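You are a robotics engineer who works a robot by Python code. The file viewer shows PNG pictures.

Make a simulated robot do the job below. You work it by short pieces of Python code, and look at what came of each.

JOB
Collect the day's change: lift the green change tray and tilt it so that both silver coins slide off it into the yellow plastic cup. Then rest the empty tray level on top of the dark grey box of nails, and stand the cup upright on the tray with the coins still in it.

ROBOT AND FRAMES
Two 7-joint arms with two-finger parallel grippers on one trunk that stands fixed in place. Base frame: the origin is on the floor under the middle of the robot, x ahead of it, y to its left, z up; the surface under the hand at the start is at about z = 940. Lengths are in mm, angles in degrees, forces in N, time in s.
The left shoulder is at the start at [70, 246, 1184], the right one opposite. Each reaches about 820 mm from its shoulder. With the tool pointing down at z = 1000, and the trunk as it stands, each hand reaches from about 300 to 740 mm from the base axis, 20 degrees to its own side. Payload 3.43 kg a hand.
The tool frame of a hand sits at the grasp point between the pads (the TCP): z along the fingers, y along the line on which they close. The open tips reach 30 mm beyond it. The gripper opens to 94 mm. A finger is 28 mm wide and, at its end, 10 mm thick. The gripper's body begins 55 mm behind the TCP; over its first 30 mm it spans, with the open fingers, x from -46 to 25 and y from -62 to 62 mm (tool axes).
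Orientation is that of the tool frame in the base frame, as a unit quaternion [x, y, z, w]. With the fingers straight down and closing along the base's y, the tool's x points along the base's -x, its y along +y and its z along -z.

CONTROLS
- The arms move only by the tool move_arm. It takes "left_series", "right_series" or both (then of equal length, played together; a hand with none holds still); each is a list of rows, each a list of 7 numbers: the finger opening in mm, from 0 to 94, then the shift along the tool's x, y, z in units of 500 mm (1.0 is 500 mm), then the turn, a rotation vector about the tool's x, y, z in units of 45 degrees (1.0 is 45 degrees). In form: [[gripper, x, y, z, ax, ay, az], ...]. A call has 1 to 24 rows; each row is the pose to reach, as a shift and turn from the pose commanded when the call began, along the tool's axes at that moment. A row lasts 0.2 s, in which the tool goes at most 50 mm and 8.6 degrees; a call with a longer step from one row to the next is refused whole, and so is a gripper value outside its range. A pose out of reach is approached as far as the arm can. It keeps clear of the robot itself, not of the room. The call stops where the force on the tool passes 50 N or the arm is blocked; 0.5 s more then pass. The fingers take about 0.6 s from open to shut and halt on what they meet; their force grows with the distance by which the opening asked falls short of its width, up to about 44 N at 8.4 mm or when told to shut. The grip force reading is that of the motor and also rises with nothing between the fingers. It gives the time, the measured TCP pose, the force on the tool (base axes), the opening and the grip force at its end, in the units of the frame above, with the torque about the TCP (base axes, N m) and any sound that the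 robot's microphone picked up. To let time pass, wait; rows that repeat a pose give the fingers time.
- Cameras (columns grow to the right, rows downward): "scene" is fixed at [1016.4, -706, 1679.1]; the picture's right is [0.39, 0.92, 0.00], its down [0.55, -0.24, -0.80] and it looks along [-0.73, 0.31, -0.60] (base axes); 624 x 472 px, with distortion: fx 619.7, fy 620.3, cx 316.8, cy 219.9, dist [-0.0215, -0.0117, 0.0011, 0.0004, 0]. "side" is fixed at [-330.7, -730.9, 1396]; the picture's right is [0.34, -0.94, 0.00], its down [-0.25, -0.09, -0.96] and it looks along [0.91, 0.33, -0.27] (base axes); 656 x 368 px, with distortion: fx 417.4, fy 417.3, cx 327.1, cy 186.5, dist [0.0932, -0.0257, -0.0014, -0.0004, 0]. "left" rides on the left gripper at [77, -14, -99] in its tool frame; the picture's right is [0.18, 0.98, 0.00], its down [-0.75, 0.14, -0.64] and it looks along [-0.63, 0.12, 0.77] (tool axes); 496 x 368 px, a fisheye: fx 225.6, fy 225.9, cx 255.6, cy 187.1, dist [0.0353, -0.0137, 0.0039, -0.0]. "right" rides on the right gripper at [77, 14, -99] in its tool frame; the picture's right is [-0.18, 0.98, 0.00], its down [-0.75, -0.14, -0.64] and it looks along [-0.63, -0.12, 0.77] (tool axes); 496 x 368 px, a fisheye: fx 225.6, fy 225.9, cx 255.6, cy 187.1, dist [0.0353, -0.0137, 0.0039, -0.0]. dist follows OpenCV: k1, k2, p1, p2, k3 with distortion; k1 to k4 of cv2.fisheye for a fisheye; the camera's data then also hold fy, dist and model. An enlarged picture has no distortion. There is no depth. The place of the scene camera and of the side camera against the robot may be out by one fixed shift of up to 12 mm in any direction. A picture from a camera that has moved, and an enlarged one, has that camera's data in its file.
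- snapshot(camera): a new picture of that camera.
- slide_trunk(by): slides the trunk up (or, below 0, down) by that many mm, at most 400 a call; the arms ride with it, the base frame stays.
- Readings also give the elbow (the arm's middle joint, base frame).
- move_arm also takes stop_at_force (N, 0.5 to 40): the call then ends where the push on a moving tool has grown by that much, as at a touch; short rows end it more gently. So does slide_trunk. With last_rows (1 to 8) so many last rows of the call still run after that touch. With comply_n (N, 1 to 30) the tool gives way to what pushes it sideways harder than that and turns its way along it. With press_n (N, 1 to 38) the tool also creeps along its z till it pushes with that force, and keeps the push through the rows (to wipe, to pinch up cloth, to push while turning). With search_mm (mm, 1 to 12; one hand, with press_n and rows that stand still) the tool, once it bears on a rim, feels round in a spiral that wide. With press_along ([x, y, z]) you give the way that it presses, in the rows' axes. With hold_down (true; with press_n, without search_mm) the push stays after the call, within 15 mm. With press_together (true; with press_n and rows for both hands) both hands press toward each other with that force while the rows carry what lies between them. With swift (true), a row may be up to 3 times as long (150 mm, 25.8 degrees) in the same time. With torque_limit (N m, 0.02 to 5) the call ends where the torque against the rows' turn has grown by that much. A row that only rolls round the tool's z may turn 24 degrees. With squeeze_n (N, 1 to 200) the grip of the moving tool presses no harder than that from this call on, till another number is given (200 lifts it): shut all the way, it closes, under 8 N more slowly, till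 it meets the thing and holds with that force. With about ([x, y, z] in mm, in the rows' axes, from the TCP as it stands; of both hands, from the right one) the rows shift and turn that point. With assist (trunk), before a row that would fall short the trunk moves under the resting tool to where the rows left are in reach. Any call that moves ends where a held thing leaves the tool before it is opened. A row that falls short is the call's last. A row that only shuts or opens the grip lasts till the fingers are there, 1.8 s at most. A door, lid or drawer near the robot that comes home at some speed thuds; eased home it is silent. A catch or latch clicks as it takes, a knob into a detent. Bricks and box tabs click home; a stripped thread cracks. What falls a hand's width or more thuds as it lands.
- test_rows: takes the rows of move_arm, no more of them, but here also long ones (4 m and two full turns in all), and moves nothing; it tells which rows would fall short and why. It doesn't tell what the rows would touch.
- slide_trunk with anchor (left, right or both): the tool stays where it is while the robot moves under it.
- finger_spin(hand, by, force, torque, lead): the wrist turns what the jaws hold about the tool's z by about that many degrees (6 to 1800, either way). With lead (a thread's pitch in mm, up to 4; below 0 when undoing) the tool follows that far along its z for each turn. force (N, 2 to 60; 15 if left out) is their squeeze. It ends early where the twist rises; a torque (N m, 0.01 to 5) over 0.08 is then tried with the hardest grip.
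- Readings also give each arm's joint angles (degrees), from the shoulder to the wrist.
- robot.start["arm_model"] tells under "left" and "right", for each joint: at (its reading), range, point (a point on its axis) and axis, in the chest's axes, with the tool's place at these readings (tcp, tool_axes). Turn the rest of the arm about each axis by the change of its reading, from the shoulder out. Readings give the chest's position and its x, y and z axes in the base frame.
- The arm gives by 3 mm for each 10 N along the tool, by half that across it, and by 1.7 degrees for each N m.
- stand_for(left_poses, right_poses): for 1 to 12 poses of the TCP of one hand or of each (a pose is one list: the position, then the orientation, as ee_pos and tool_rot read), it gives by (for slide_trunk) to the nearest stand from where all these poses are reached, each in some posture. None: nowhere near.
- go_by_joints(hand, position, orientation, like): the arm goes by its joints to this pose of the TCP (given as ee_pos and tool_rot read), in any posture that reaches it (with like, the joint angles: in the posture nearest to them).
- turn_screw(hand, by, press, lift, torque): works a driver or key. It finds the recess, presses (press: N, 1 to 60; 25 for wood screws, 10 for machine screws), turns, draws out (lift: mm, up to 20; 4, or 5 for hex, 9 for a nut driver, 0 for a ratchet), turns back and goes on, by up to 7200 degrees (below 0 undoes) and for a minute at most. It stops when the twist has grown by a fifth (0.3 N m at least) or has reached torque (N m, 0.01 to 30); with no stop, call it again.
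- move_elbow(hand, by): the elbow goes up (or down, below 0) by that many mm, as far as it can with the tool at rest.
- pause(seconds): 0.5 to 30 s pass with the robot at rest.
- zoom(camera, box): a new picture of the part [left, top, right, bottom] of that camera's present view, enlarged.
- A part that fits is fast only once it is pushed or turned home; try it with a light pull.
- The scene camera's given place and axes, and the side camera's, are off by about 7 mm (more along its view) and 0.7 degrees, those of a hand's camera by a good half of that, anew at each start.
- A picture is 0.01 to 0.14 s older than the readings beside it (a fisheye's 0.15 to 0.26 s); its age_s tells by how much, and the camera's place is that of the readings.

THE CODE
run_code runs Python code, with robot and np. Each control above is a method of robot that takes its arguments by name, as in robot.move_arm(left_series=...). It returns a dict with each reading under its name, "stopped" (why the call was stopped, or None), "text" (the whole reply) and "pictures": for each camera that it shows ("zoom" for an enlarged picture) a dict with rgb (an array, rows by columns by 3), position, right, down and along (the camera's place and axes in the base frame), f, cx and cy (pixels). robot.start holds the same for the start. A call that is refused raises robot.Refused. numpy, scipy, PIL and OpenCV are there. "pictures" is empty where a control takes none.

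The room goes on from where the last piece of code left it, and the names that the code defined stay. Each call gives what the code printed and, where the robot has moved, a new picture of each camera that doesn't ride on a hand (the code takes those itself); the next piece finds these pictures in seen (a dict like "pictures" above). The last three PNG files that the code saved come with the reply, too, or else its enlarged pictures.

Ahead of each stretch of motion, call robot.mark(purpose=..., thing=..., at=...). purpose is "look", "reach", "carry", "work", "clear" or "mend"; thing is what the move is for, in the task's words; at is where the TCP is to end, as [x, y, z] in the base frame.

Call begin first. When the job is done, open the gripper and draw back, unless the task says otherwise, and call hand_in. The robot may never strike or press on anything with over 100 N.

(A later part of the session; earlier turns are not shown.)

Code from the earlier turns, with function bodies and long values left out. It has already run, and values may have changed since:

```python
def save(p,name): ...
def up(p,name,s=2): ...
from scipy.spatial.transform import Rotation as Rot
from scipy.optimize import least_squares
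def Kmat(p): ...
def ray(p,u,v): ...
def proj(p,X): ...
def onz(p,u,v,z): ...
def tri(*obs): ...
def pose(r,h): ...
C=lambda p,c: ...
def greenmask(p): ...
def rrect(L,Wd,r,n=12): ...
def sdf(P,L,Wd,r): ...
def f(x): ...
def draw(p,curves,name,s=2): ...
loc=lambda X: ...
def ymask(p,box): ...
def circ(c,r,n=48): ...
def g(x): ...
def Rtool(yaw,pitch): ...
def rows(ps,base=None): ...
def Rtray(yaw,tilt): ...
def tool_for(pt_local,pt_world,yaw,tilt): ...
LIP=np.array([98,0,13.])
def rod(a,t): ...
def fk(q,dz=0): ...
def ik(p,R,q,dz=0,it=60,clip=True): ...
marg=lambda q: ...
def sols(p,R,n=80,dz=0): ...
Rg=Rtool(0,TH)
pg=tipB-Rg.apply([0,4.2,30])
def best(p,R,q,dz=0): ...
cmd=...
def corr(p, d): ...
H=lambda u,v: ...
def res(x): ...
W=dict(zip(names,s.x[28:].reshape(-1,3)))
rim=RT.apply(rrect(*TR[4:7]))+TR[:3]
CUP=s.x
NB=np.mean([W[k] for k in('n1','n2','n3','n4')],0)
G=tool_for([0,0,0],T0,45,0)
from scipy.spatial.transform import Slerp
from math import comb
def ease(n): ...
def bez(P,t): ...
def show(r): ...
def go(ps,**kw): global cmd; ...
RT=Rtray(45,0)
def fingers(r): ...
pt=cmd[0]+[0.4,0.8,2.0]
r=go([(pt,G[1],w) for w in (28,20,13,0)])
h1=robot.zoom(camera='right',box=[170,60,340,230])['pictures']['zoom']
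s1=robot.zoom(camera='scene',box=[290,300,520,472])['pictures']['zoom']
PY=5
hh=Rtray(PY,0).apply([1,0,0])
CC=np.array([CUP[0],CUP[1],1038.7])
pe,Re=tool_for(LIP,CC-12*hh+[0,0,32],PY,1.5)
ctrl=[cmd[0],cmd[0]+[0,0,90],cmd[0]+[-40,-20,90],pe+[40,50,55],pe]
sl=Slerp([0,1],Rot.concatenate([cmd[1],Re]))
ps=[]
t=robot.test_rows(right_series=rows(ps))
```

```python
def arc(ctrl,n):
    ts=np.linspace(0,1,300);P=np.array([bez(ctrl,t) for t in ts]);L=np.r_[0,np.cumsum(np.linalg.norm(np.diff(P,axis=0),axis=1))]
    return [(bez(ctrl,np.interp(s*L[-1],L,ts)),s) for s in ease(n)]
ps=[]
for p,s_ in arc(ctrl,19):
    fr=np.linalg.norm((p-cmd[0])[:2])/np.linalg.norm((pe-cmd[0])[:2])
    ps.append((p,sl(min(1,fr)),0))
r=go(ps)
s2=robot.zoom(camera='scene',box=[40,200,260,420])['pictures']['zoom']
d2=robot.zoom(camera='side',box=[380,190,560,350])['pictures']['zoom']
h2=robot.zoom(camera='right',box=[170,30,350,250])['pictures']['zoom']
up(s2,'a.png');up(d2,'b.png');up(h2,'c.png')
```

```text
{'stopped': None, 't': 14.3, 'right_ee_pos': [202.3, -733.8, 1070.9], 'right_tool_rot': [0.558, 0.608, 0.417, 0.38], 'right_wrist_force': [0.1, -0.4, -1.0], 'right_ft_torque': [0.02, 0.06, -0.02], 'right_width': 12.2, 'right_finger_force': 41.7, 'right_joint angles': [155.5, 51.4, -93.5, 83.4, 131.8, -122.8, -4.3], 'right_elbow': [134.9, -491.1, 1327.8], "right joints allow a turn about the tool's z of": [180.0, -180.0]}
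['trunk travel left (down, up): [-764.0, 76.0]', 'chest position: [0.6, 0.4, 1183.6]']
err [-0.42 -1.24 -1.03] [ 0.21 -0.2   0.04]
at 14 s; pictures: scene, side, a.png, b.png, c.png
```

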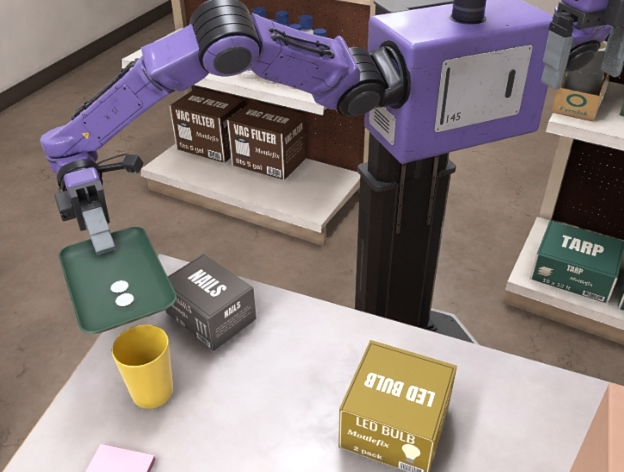

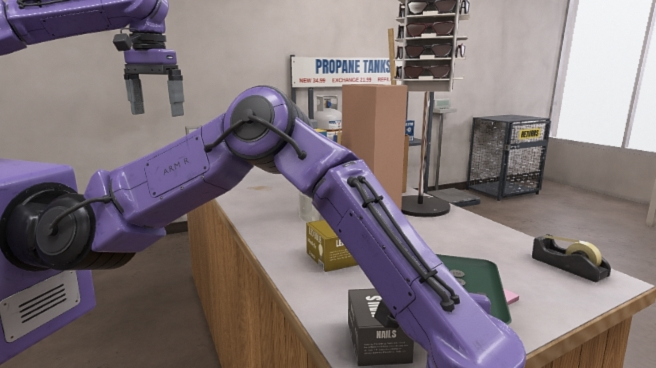

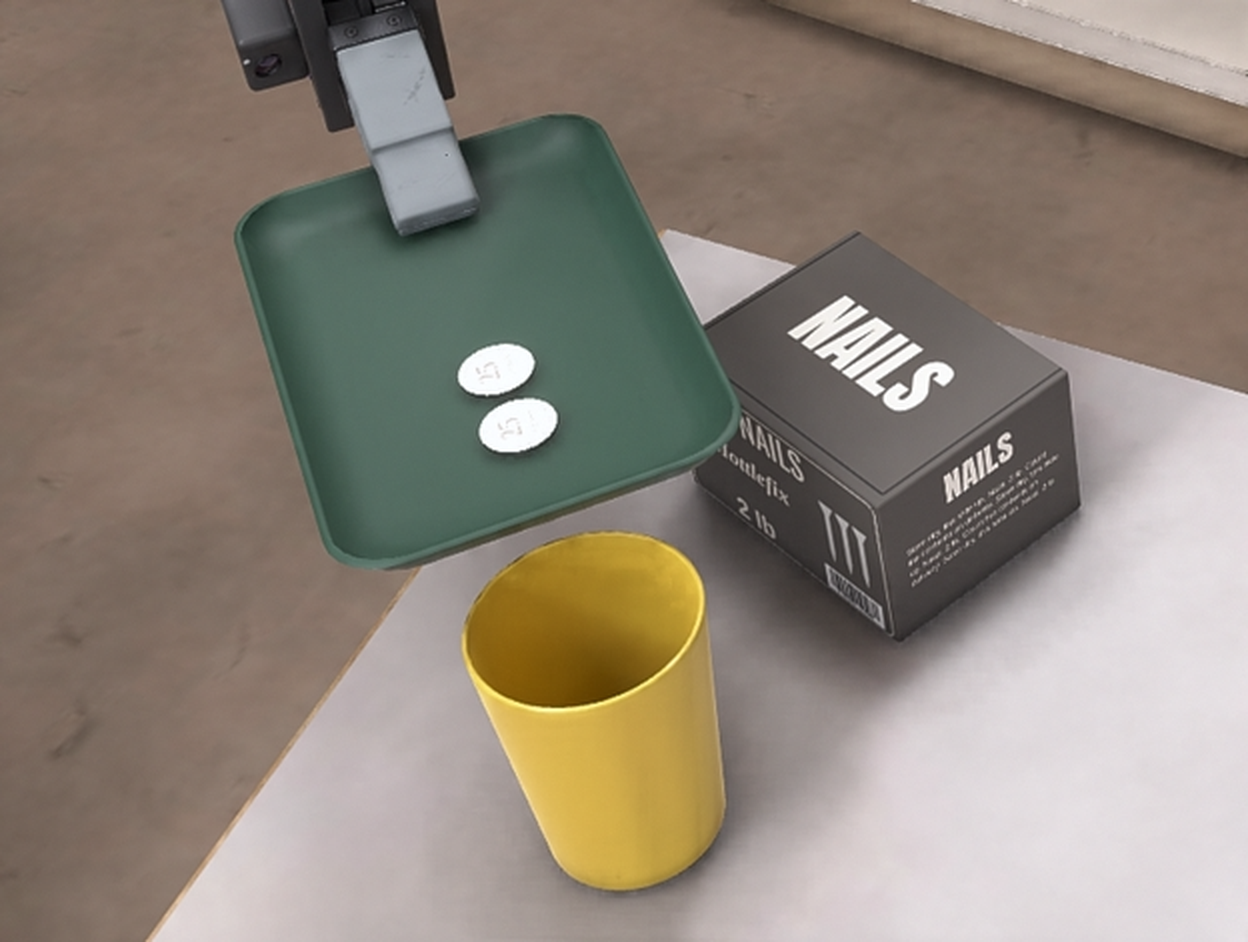

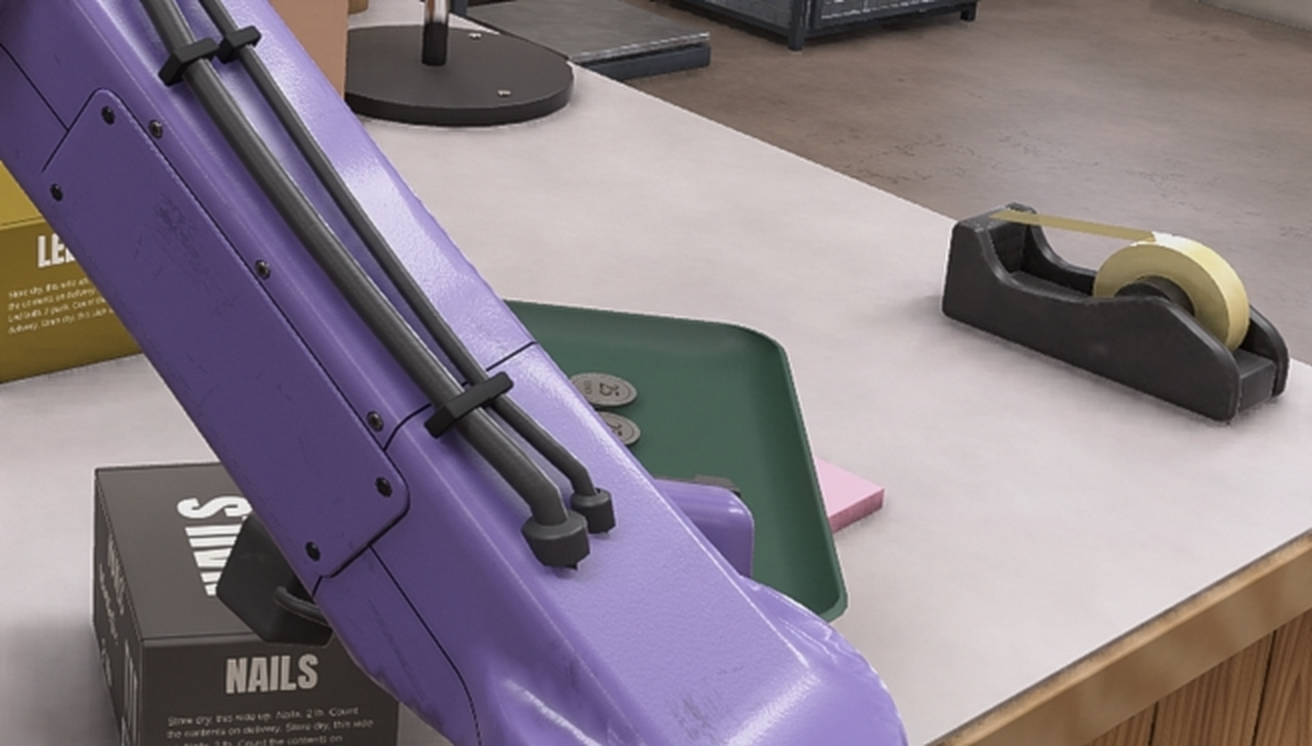

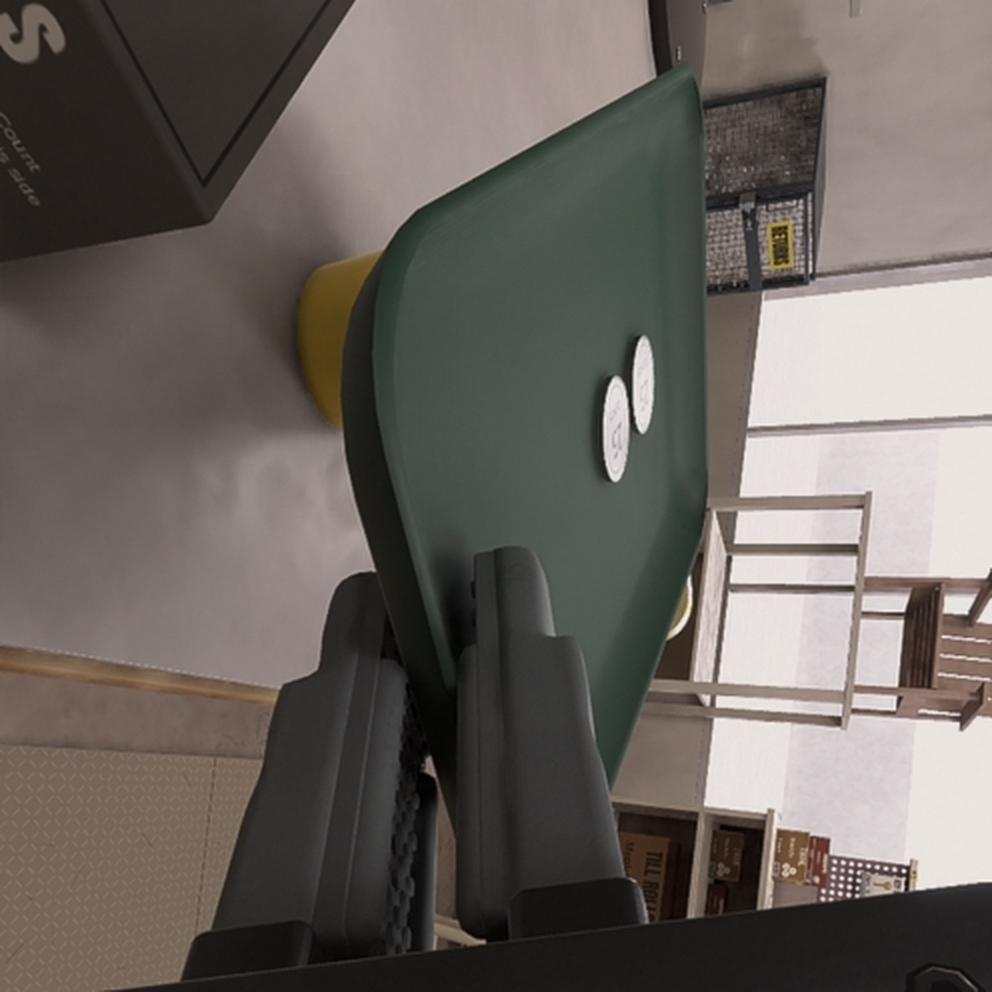

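```python
RIM=rrect(197.5,129,19)+[0,0,13.3]
def fit_tray(edges,points,p0,R0_):
    # edges: (cam,[uv]) on the rim's outer edge ; points: (cam,uv,local)
    E=[]
    for p,uvs in edges:
        rs=[ray(p,*uv) for uv in uvs];E.append((p,np.array(uvs,float)))
    def ff(x):
        R=Rot.from_rotvec(np.radians(x[3:]))*R0_;o=p0+x[:3];out=list(x[:3]/10)+list(x[3:]/3)
        for p,uvs in E:
            Q=proj(p,R.apply(RIM)+o);A=Q;B=np.roll(Q,-1,0)
            for uv in uvs:
                d=B-A;t=np.clip(((uv-A)*d).sum(1)/(d*d).sum(1),0,1);e=uv-(A+d*t[:,None]);k=np.argmin((e*e).sum(1))
                out.append(np.sign(d[k,0]*e[k,1]-d[k,1]*e[k,0])*np.linalg.norm(e[k]))
        for p,uv,l in points: out+=list(proj(p,R.apply(l)+o)[0]-uv)
        return np.array(out)
    s=least_squares(ff,np.zeros(6),loss='soft_l1',diff_step=None,x_scale=1)
    print('fit',s.x,np.round(s.fun[6:],1))
    return p0+s.x[:3],Rot.from_rotvec(np.radians(s.x[3:]))*R0_
p,R=pose(r,'right'); Rt0=R*Rg.inv(); o0=p-Rt0.apply(pg)
S2,D2,H2=C(s2,'scene'),C(d2,'side'),C(h2,'right')
c1l,c2l=[20.2,0.1,5.7],[50.1,0.2,5.7]
gm=greenmask(s2); e_s=[tuple(uv) for uv in gm[::25] if uv[1]<215 and not(175<uv[0]<245 and uv[1]<125)]
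gm=greenmask(d2); e_d=[tuple(uv) for uv in gm[::20] if (uv[1]<175 and uv[0]>275) or (uv[0]>390 and uv[1]<285)]
o,Rt=fit_tray([(S2,e_s),(D2,e_d)],[(S2,H(496.5,369.5),c1l),(S2,H(518.5,424.5),c2l),(D2,H(603,388),c2l),(H2,H(617,428),c1l),(H2,H(644,384),c2l)],o0,Rt0)
print(o,Rt.as_euler('ZYX',degrees=True),'lip-cup',o+Rt.apply(LIP)-CC)
draw(S2,[Rt.apply(RIM)+o,circ(CC,36)]+fingers(r),'a.png');draw(H2,[Rt.apply(RIM)+o,circ([*CC[:2],941],28.3),np.array([W[k] for k in('n1','n2','n3','n4')])],'b.png');draw(D2,[Rt.apply(RIM)+o],'c.png')
```

```text
fit [-1.84  1.13  0.57  1.07 -1.97  0.22] [ -0.4  -0.1 -19.2   1.2   1.2   0.3   0.6   0.1   0.5  -0.4  -1.   -1.5  -1.   -1.4  -0.9  -1.2  -1.4  -1.3  -2.2  -1.2  -1.2  -1.1   0.5  -5.2  -7.3   0.5
  -0.4  -0.7  -0.1  -0.4   0.4   0.7   0.7   1.   -1.1   0.9  -5.3   3.4  -4.7   2.3]
[ 297.13 -724.11 1060.18] [ 5.27 -0.78  1.08] lip-cup [-14.69  -0.87  35.8 ]
at 14 s; pictures: a.png, b.png, c.png
```

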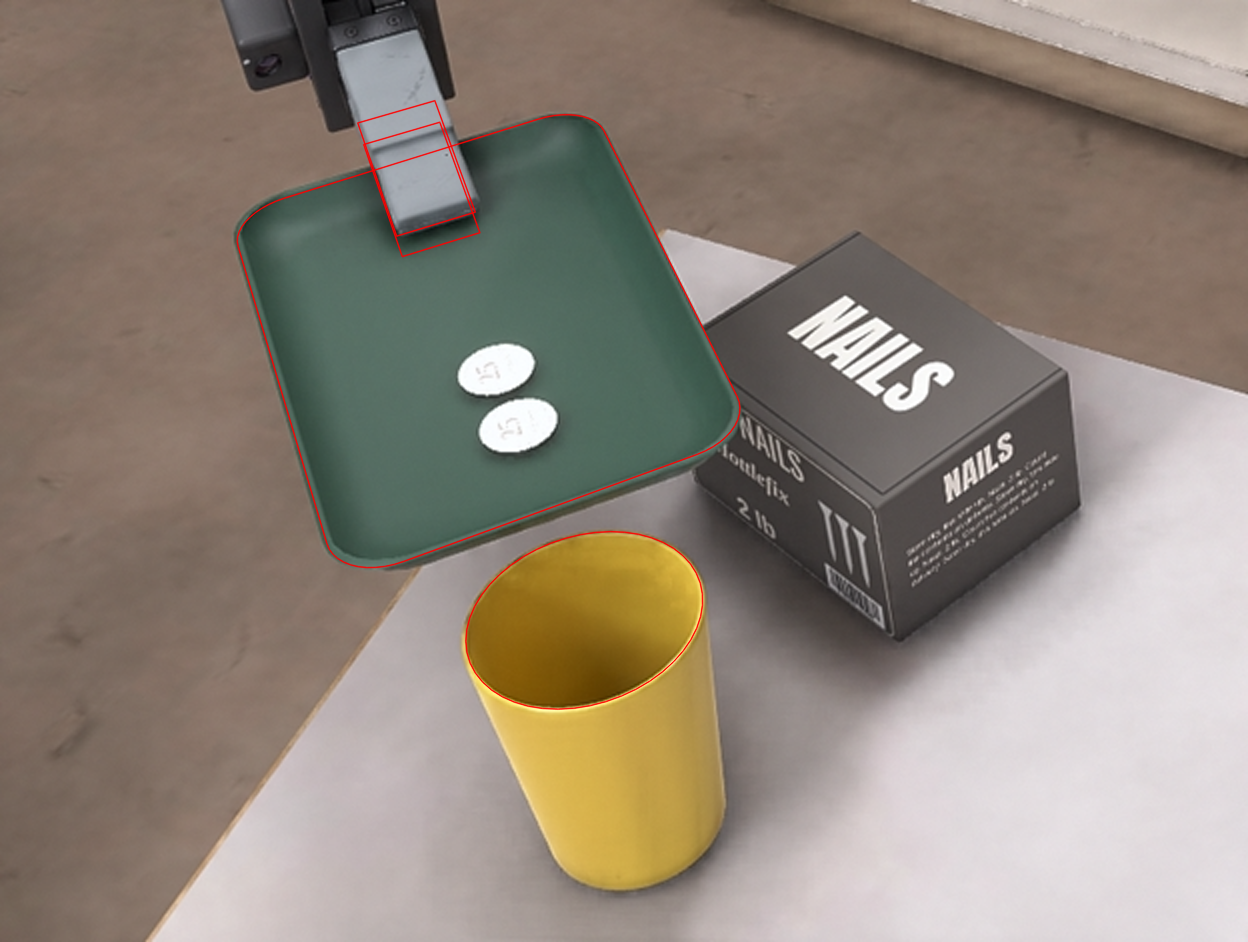

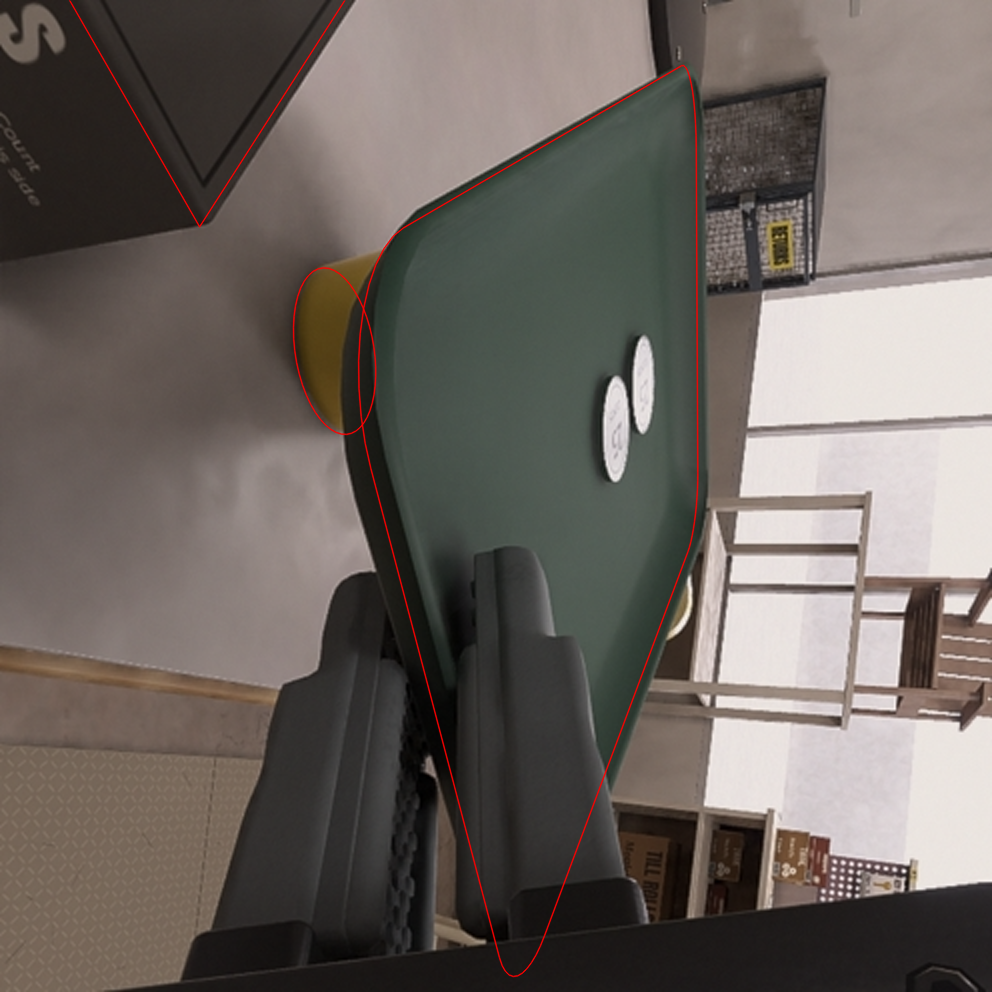

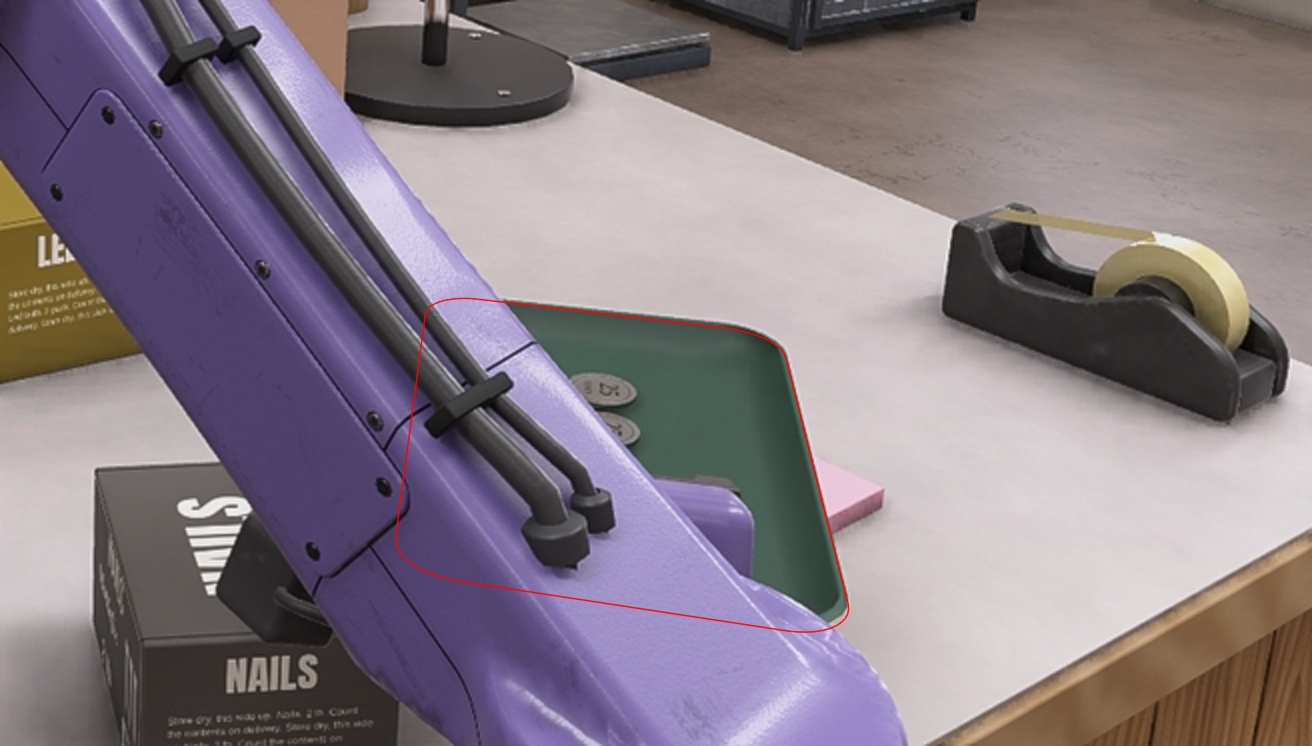

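```python
Rt=Rot.from_euler('ZYX',[5.2,-0.8,0.7],degrees=True)
Rg=Rt.inv()*cmd[1]; pg=Rt.inv().apply(cmd[0]-o); print(pg)
def lipz(t): t=np.radians(t); return 7+max(0,13.3*np.cos(t)-12.5*np.sin(t))
ts=[1,4,8,12,15,18,21,24,27,30,33,35.5,37]
ps=[]
for i,t in enumerate(ts):
    extra=[13,9,4,1][i] if i<4 else 0
    ps.append((*tool_for(LIP,CC-14*hh+[0,0,lipz(t)+extra],PY,t),0))
robot.mark(purpose='work',thing='green change tray',at=[float(v) for v in tool_for(LIP,CC-14*hh+[0,0,7],PY,68)[0]])
r=go(ps)
def look():
    global s2,d2,h2
    s2=robot.zoom(camera='scene',box=[40,200,260,420])['pictures']['zoom']
    d2=robot.zoom(camera='side',box=[380,190,560,350])['pictures']['zoom']
    h2=robot.zoom(camera='right',box=[170,30,350,250])['pictures']['zoom']
    Rt=cmd[1]*Rg.inv(); o=cmd[0]-Rt.apply(pg)
    draw(C(s2,'scene'),[Rt.apply(RIM)+o],'a.png');draw(C(d2,'side'),[Rt.apply(RIM)+o],'b.png');up(h2,'c.png')
look()
```

```text
[-94.61   0.3   13.07]
{'stopped': None, 't': 17.4, 'right_ee_pos': [243.2, -728.7, 1162.8], 'right_tool_rot': [0.65, 0.713, 0.191, 0.183], 'right_wrist_force': [-0.4, -0.3, 0.3], 'right_ft_torque': [-0.04, 0.09, 0.01], 'right_width': 12.2, 'right_finger_force': 42.2, 'right_joint angles': [135.4, 29.0, -97.7, 80.7, 115.2, -115.8, 12.9], 'right_elbow': [237.2, -412.4, 1356.6], "right joints allow a turn about the tool's z of": [160.0, -200.0]}
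['trunk travel left (down, up): [-764.0, 76.0]', 'chest position: [0.6, 0.5, 1183.8]']
err [ 1.13  0.12 -1.97] [-0.05  0.04 -0.17]
at 17 s; pictures: scene, side, a.png, b.png, c.png
```

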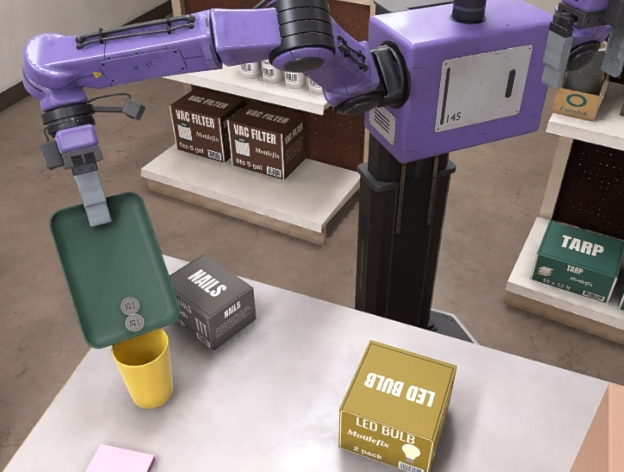

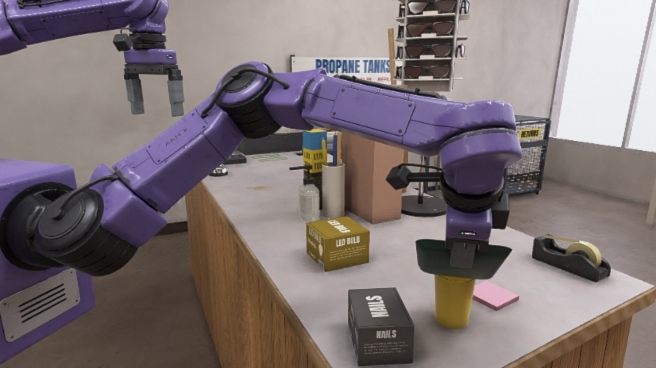

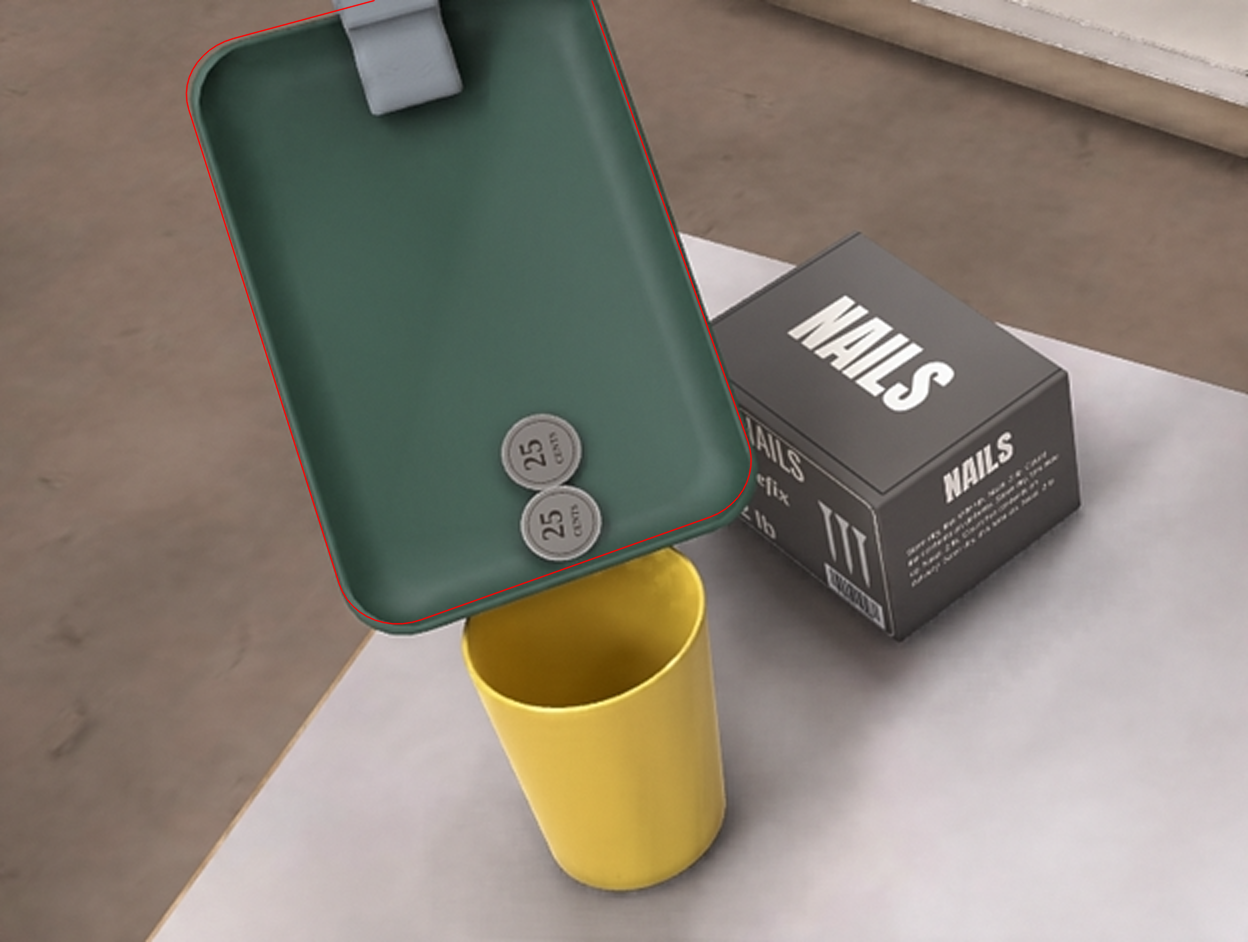

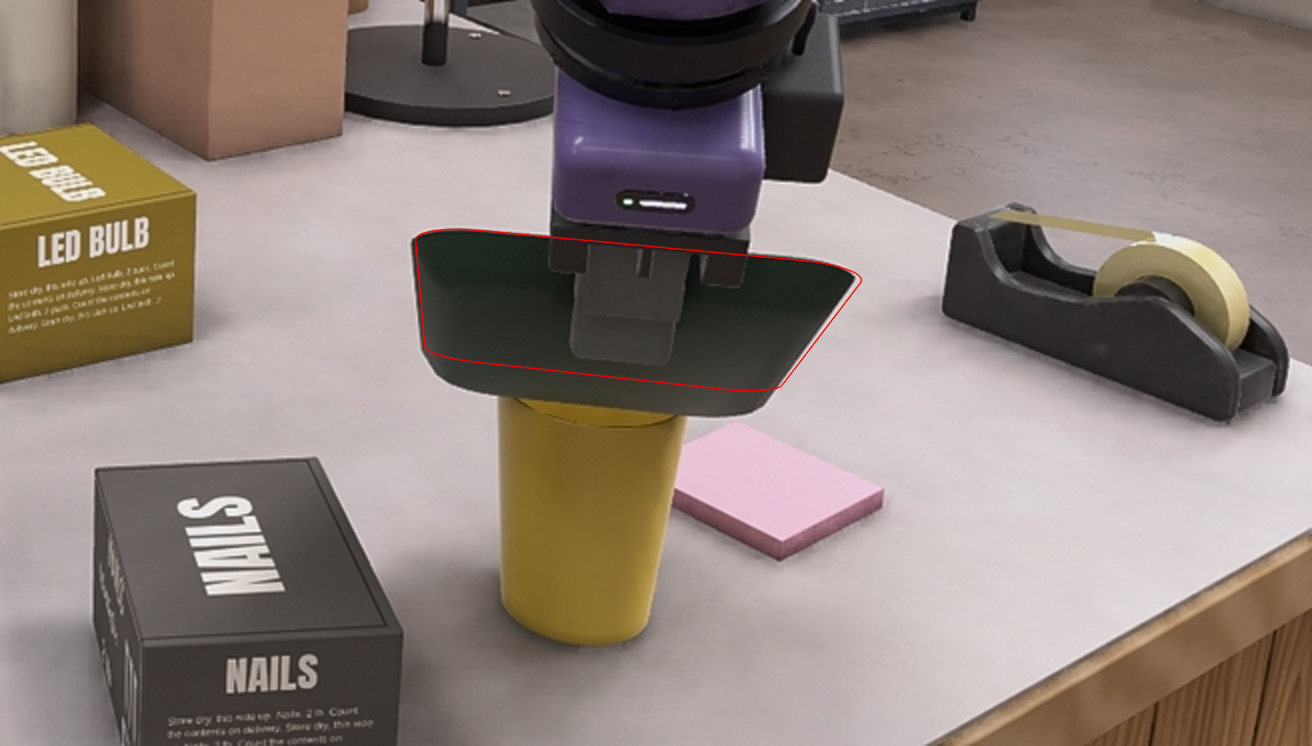

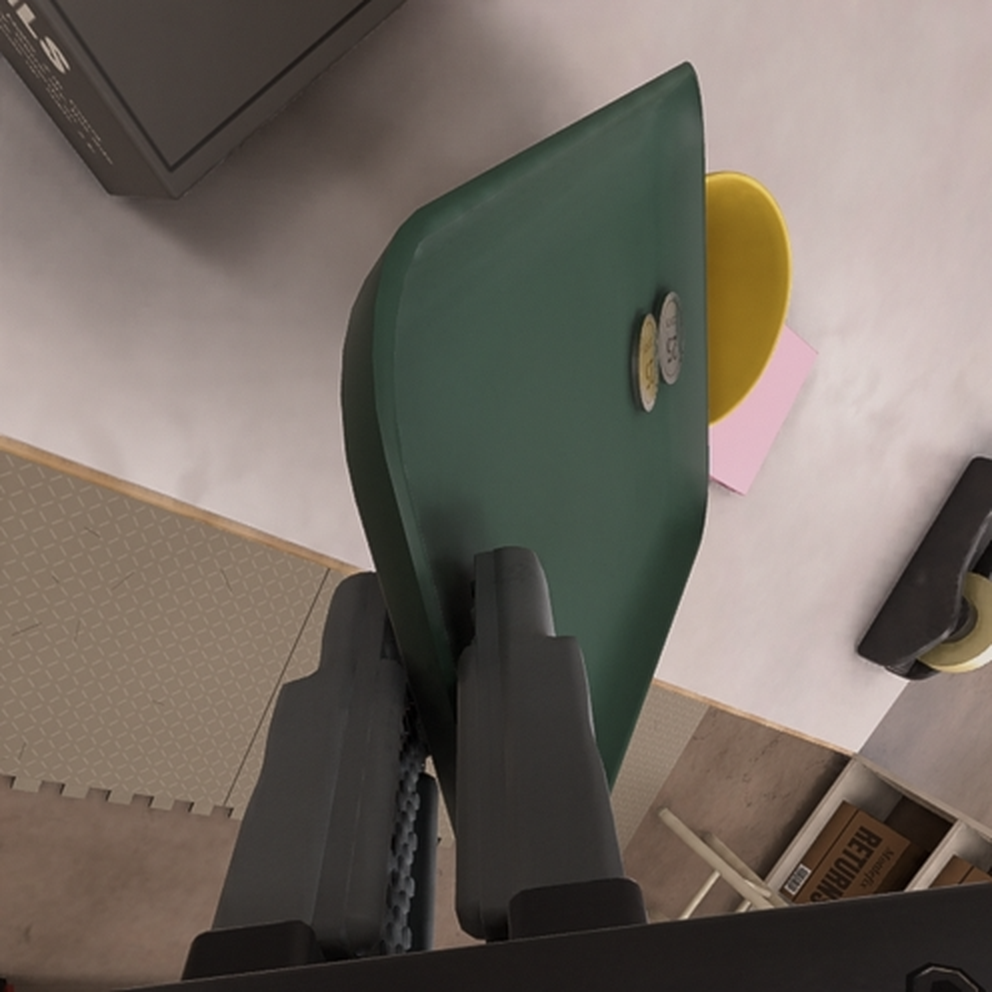

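```python
ts=[38.5,41,43.5,46,48.5,51,53.5,56,58.5,61,63.5,66,68.5,70]
ps=[(*tool_for(LIP,CC-(14+min(2,i))*hh+[0,0,lipz(t)+1.5],PY,t),0) for i,t in enumerate(ts)]
t=robot.test_rows(right_series=rows(ps)); print(t['text'])
if 'every row' in t['text']:
    r=go(ps); look()
```

```text
every row is in reach
{'stopped': None, 't': 20.9, 'right_ee_pos': [327.2, -721.0, 1228.3], 'right_tool_rot': [0.672, 0.74, -0.018, -0.008], 'right_wrist_force': [-1.2, 0.2, -1.2], 'right_ft_torque': [0.0, 0.0, 0.01], 'right_width': 12.2, 'right_finger_force': 42.0, 'right_joint angles': [127.4, 25.6, -95.5, 51.5, 98.3, -125.4, 46.0], 'right_elbow': [268.0, -398.0, 1333.4], "right joints allow a turn about the tool's z of": [120.0, -220.0]}
['trunk travel left (down, up): [-764.0, 76.0]', 'chest position: [0.5, 0.5, 1184.1]', 'heard: thud, thud']
err [-0.52  0.33  0.08] [-0.26 -0.18 -0.06]
at 21 s; pictures: scene, side, a.png, b.png, c.png
```

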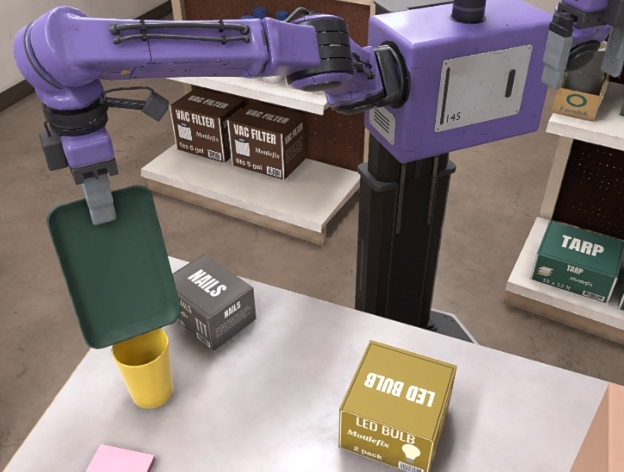

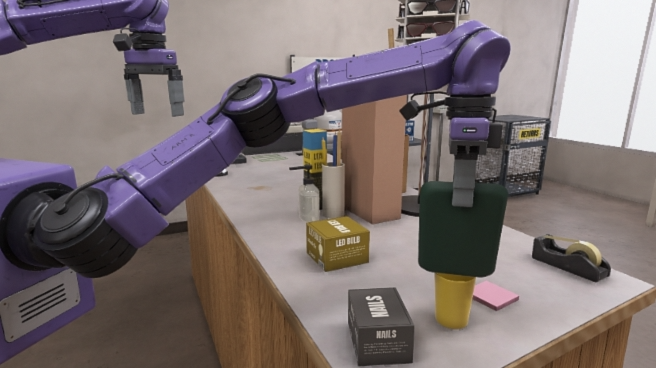

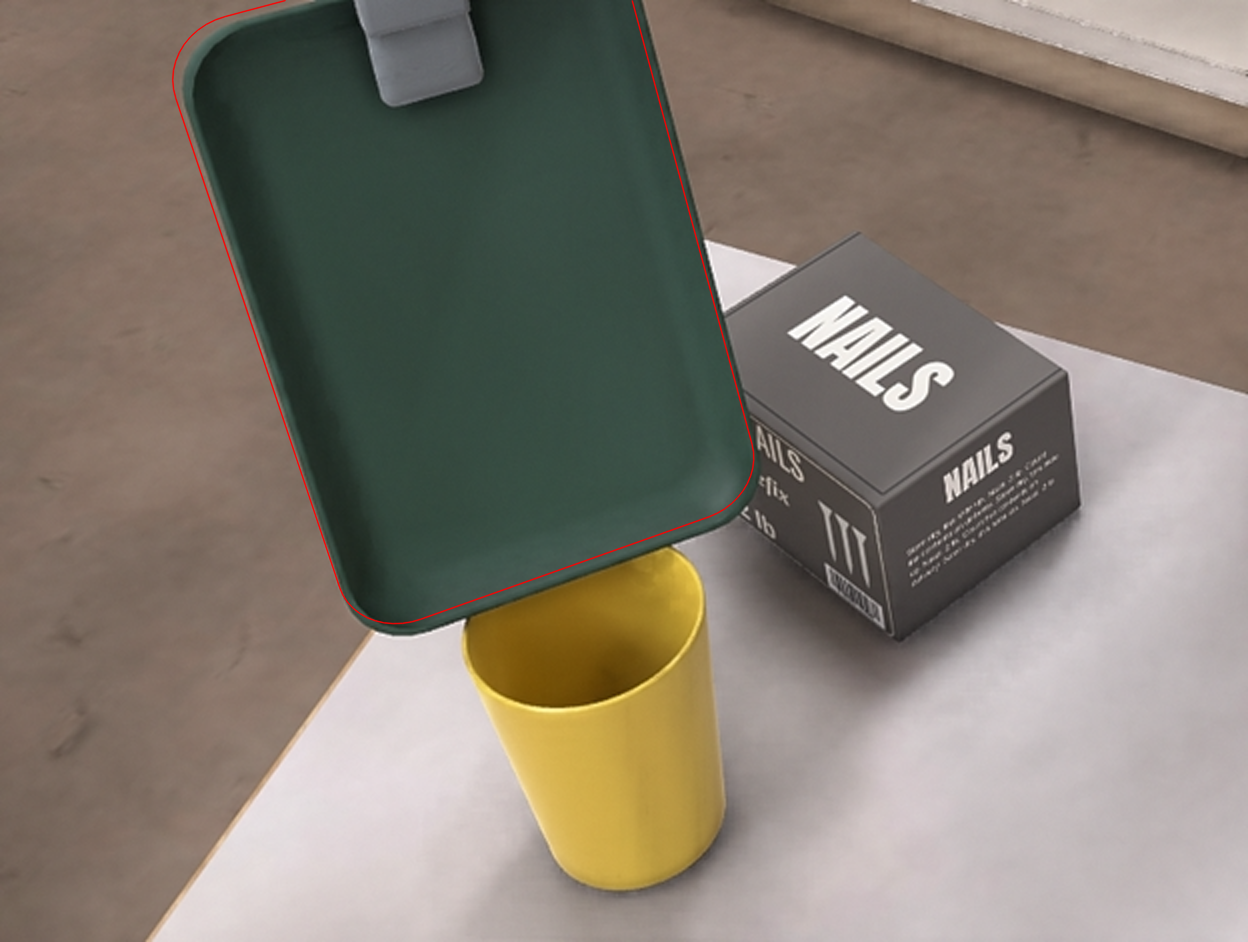

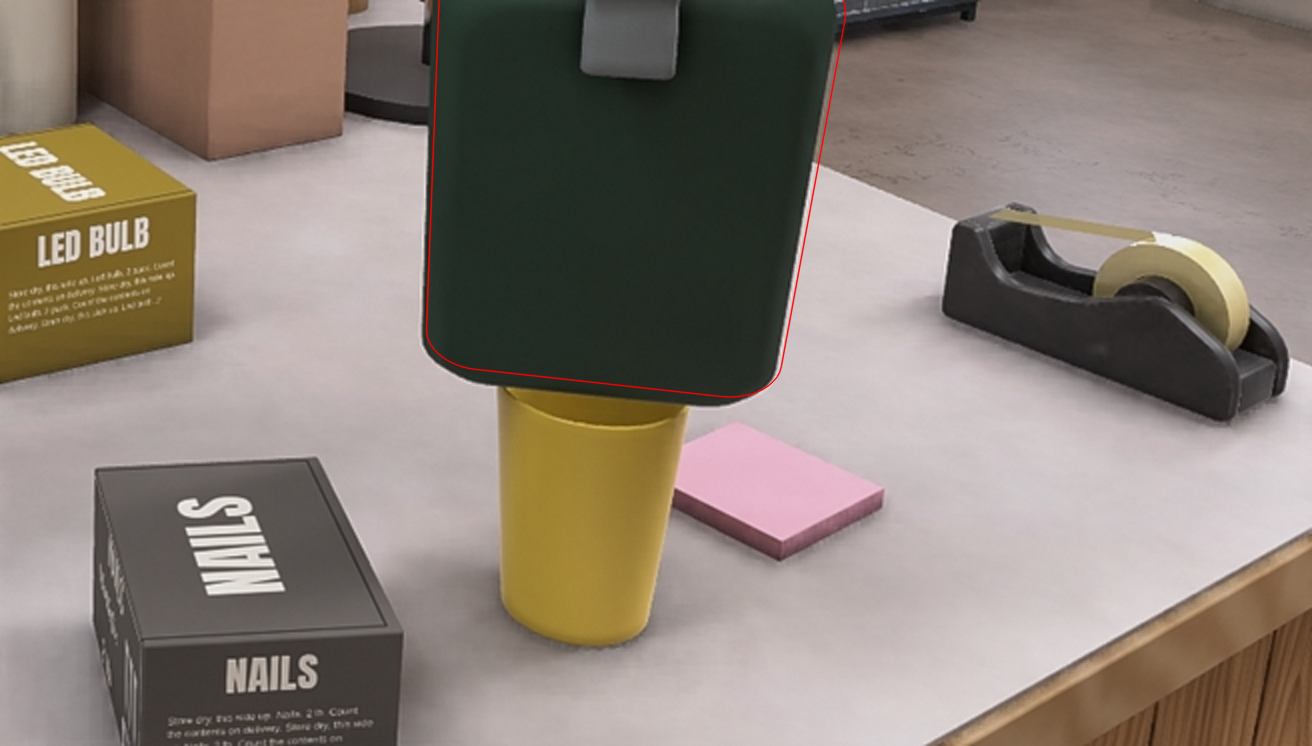

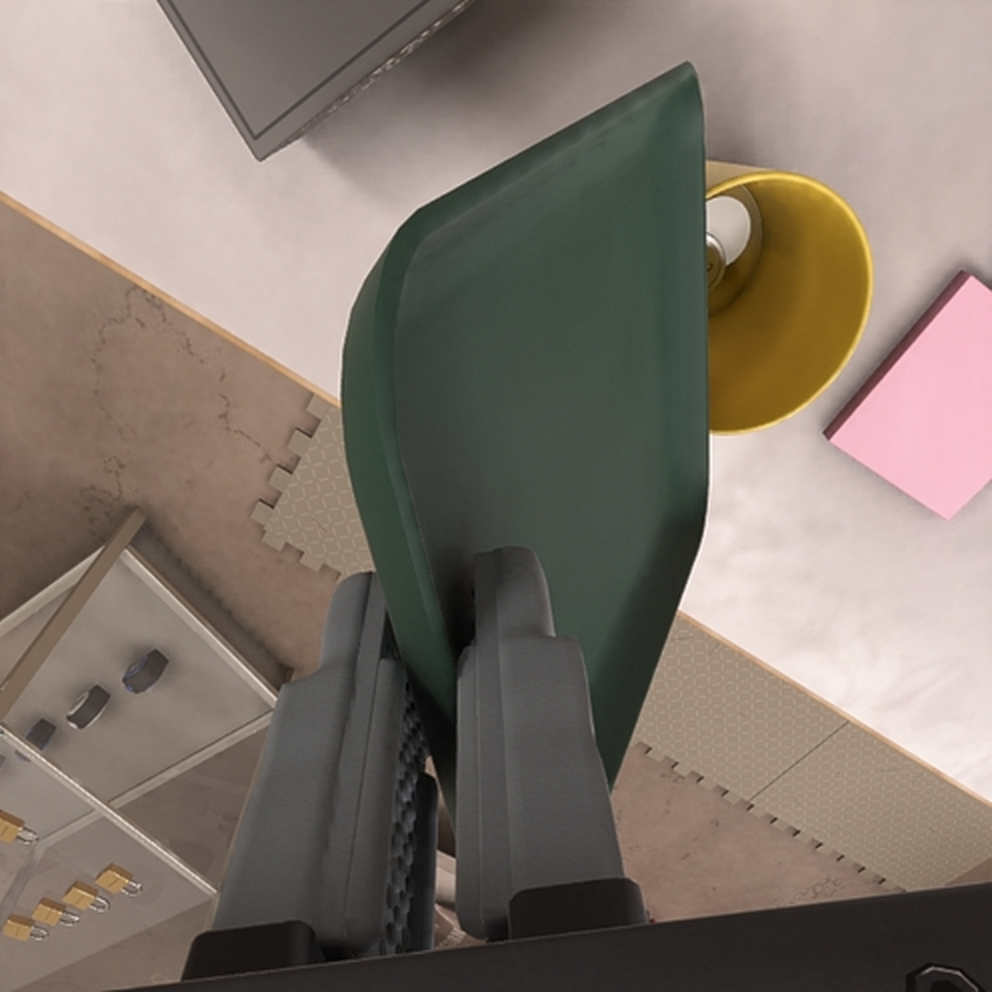

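```python
NY=25.4
L0_=CC-16*hh+[0,0,8.5]; L1_=NB+Rtray(NY,0).apply(LIP)+[0,0,12]
ps=[];n=17
gx,gy=np.meshgrid(np.linspace(-86,86,40),np.linspace(-52,52,25));TP=np.r_[np.c_[gx.ravel(),gy.ravel(),0*gx.ravel()],np.c_[gx.ravel()*1.15,gy.ravel()*1.24,13+0*gx.ravel()]]
for s_ in ease(n):
    lp=bez([L0_,L0_+[0,0,45],L1_+[0,0,65],L1_],s_); u=min(1,s_/0.97)
    yw=PY+(NY-PY)*u; tl=70*(1-u)
    ps.append((*tool_for(LIP,lp,yw,tl),0))
    Q=Rtray(yw,tl).apply(TP-LIP)+lp
    dc=np.hypot(np.maximum(np.linalg.norm(Q[:,:2]-CC[:2],axis=1)-37,0),np.maximum(Q[:,2]-CC[2],0)).min()
    print(ps[-1][0],round(tl),round(dc,1),round(Q[:,2].min()-NB[2],1))
t=robot.test_rows(right_series=rows(ps)); print(t['text'])
if 'every row' in t['text']:
    robot.mark(purpose='carry',thing='green change tray',at=[float(v) for v in tool_for([0,0,0],NB,NY,0)[0]])
    r=go(ps)
    s2=robot.zoom(camera='scene',box=[100,200,310,360])['pictures']['zoom']
    d2=robot.zoom(camera='side',box=[310,250,490,368])['pictures']['zoom']
    h2=robot.zoom(camera='right',box=[130,20,350,250])['pictures']['zoom']
    Rt=cmd[1]*Rg.inv(); o=cmd[0]-Rt.apply(pg); NBX=np.array([W[k] for k in('n1','n2','n3','n4')])
    draw(C(s2,'scene'),[Rt.apply(RIM)+o,NBX],'a.png');draw(C(d2,'side'),[Rt.apply(RIM)+o],'b.png');draw(C(h2,'right'),[NBX],'c.png')
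```

```text
[ 325.8  -721.67 1228.65] 69 8.8 39.7
[ 320.17 -722.37 1229.68] 68 12.1 43.0
[ 311.13 -722.51 1230.65] 65 17.1 48.0
[ 299.23 -720.93 1230.55] 61 23.2 54.2
[ 285.29 -716.61 1228.19] 56 29.7 60.6
[ 270.29 -709.03 1222.46] 50 35.5 66.4
[ 255.37 -698.41 1212.48] 44 39.4 70.3
[ 241.63 -685.68 1197.83] 37 39.4 70.3
[ 230.   -672.33 1178.65] 31 37.0 67.7
[ 221.08 -659.97 1155.7 ] 24 38.3 62.4
[ 215.06 -650.   1130.27] 18 44.3 54.7
[ 211.73 -643.26 1104.08] 12 48.4 45.5
[ 210.54 -639.82 1079.07] 7 49.8 35.5
[ 210.76 -639.03 1057.15] 3 50.1 26.1
[ 211.6  -639.79 1040.1 ] 0 50.3 18.4
[ 211.69 -639.54 1034.49] 0 50.7 13.6
[ 211.69 -639.5  1032.84] 0 50.7 12.0
every row is in reach
{'stopped': None, 't': 25.8, 'right_ee_pos': [213.8, -640.6, 1033.8], 'right_tool_rot': [0.443, 0.704, 0.466, 0.301], 'right_wrist_force': [0.5, -0.6, -0.7], 'right_ft_torque': [0.0, 0.09, 0.01], 'right_width': 12.2, 'right_finger_force': 41.3, 'right_joint angles': [150.8, 48.7, -86.4, 93.0, 122.2, -130.8, -17.3], 'right_elbow': [151.7, -481.4, 1326.5], "right joints allow a turn about the tool's z of": [190.0, -180.0]}
['trunk travel left (down, up): [-764.0, 76.0]', 'chest position: [0.5, 0.2, 1183.2]']
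err [ 2.11 -1.1   0.96] [-0.06  0.3   0.02]
at 26 s; pictures: scene, side, a.png, b.png, c.png
```

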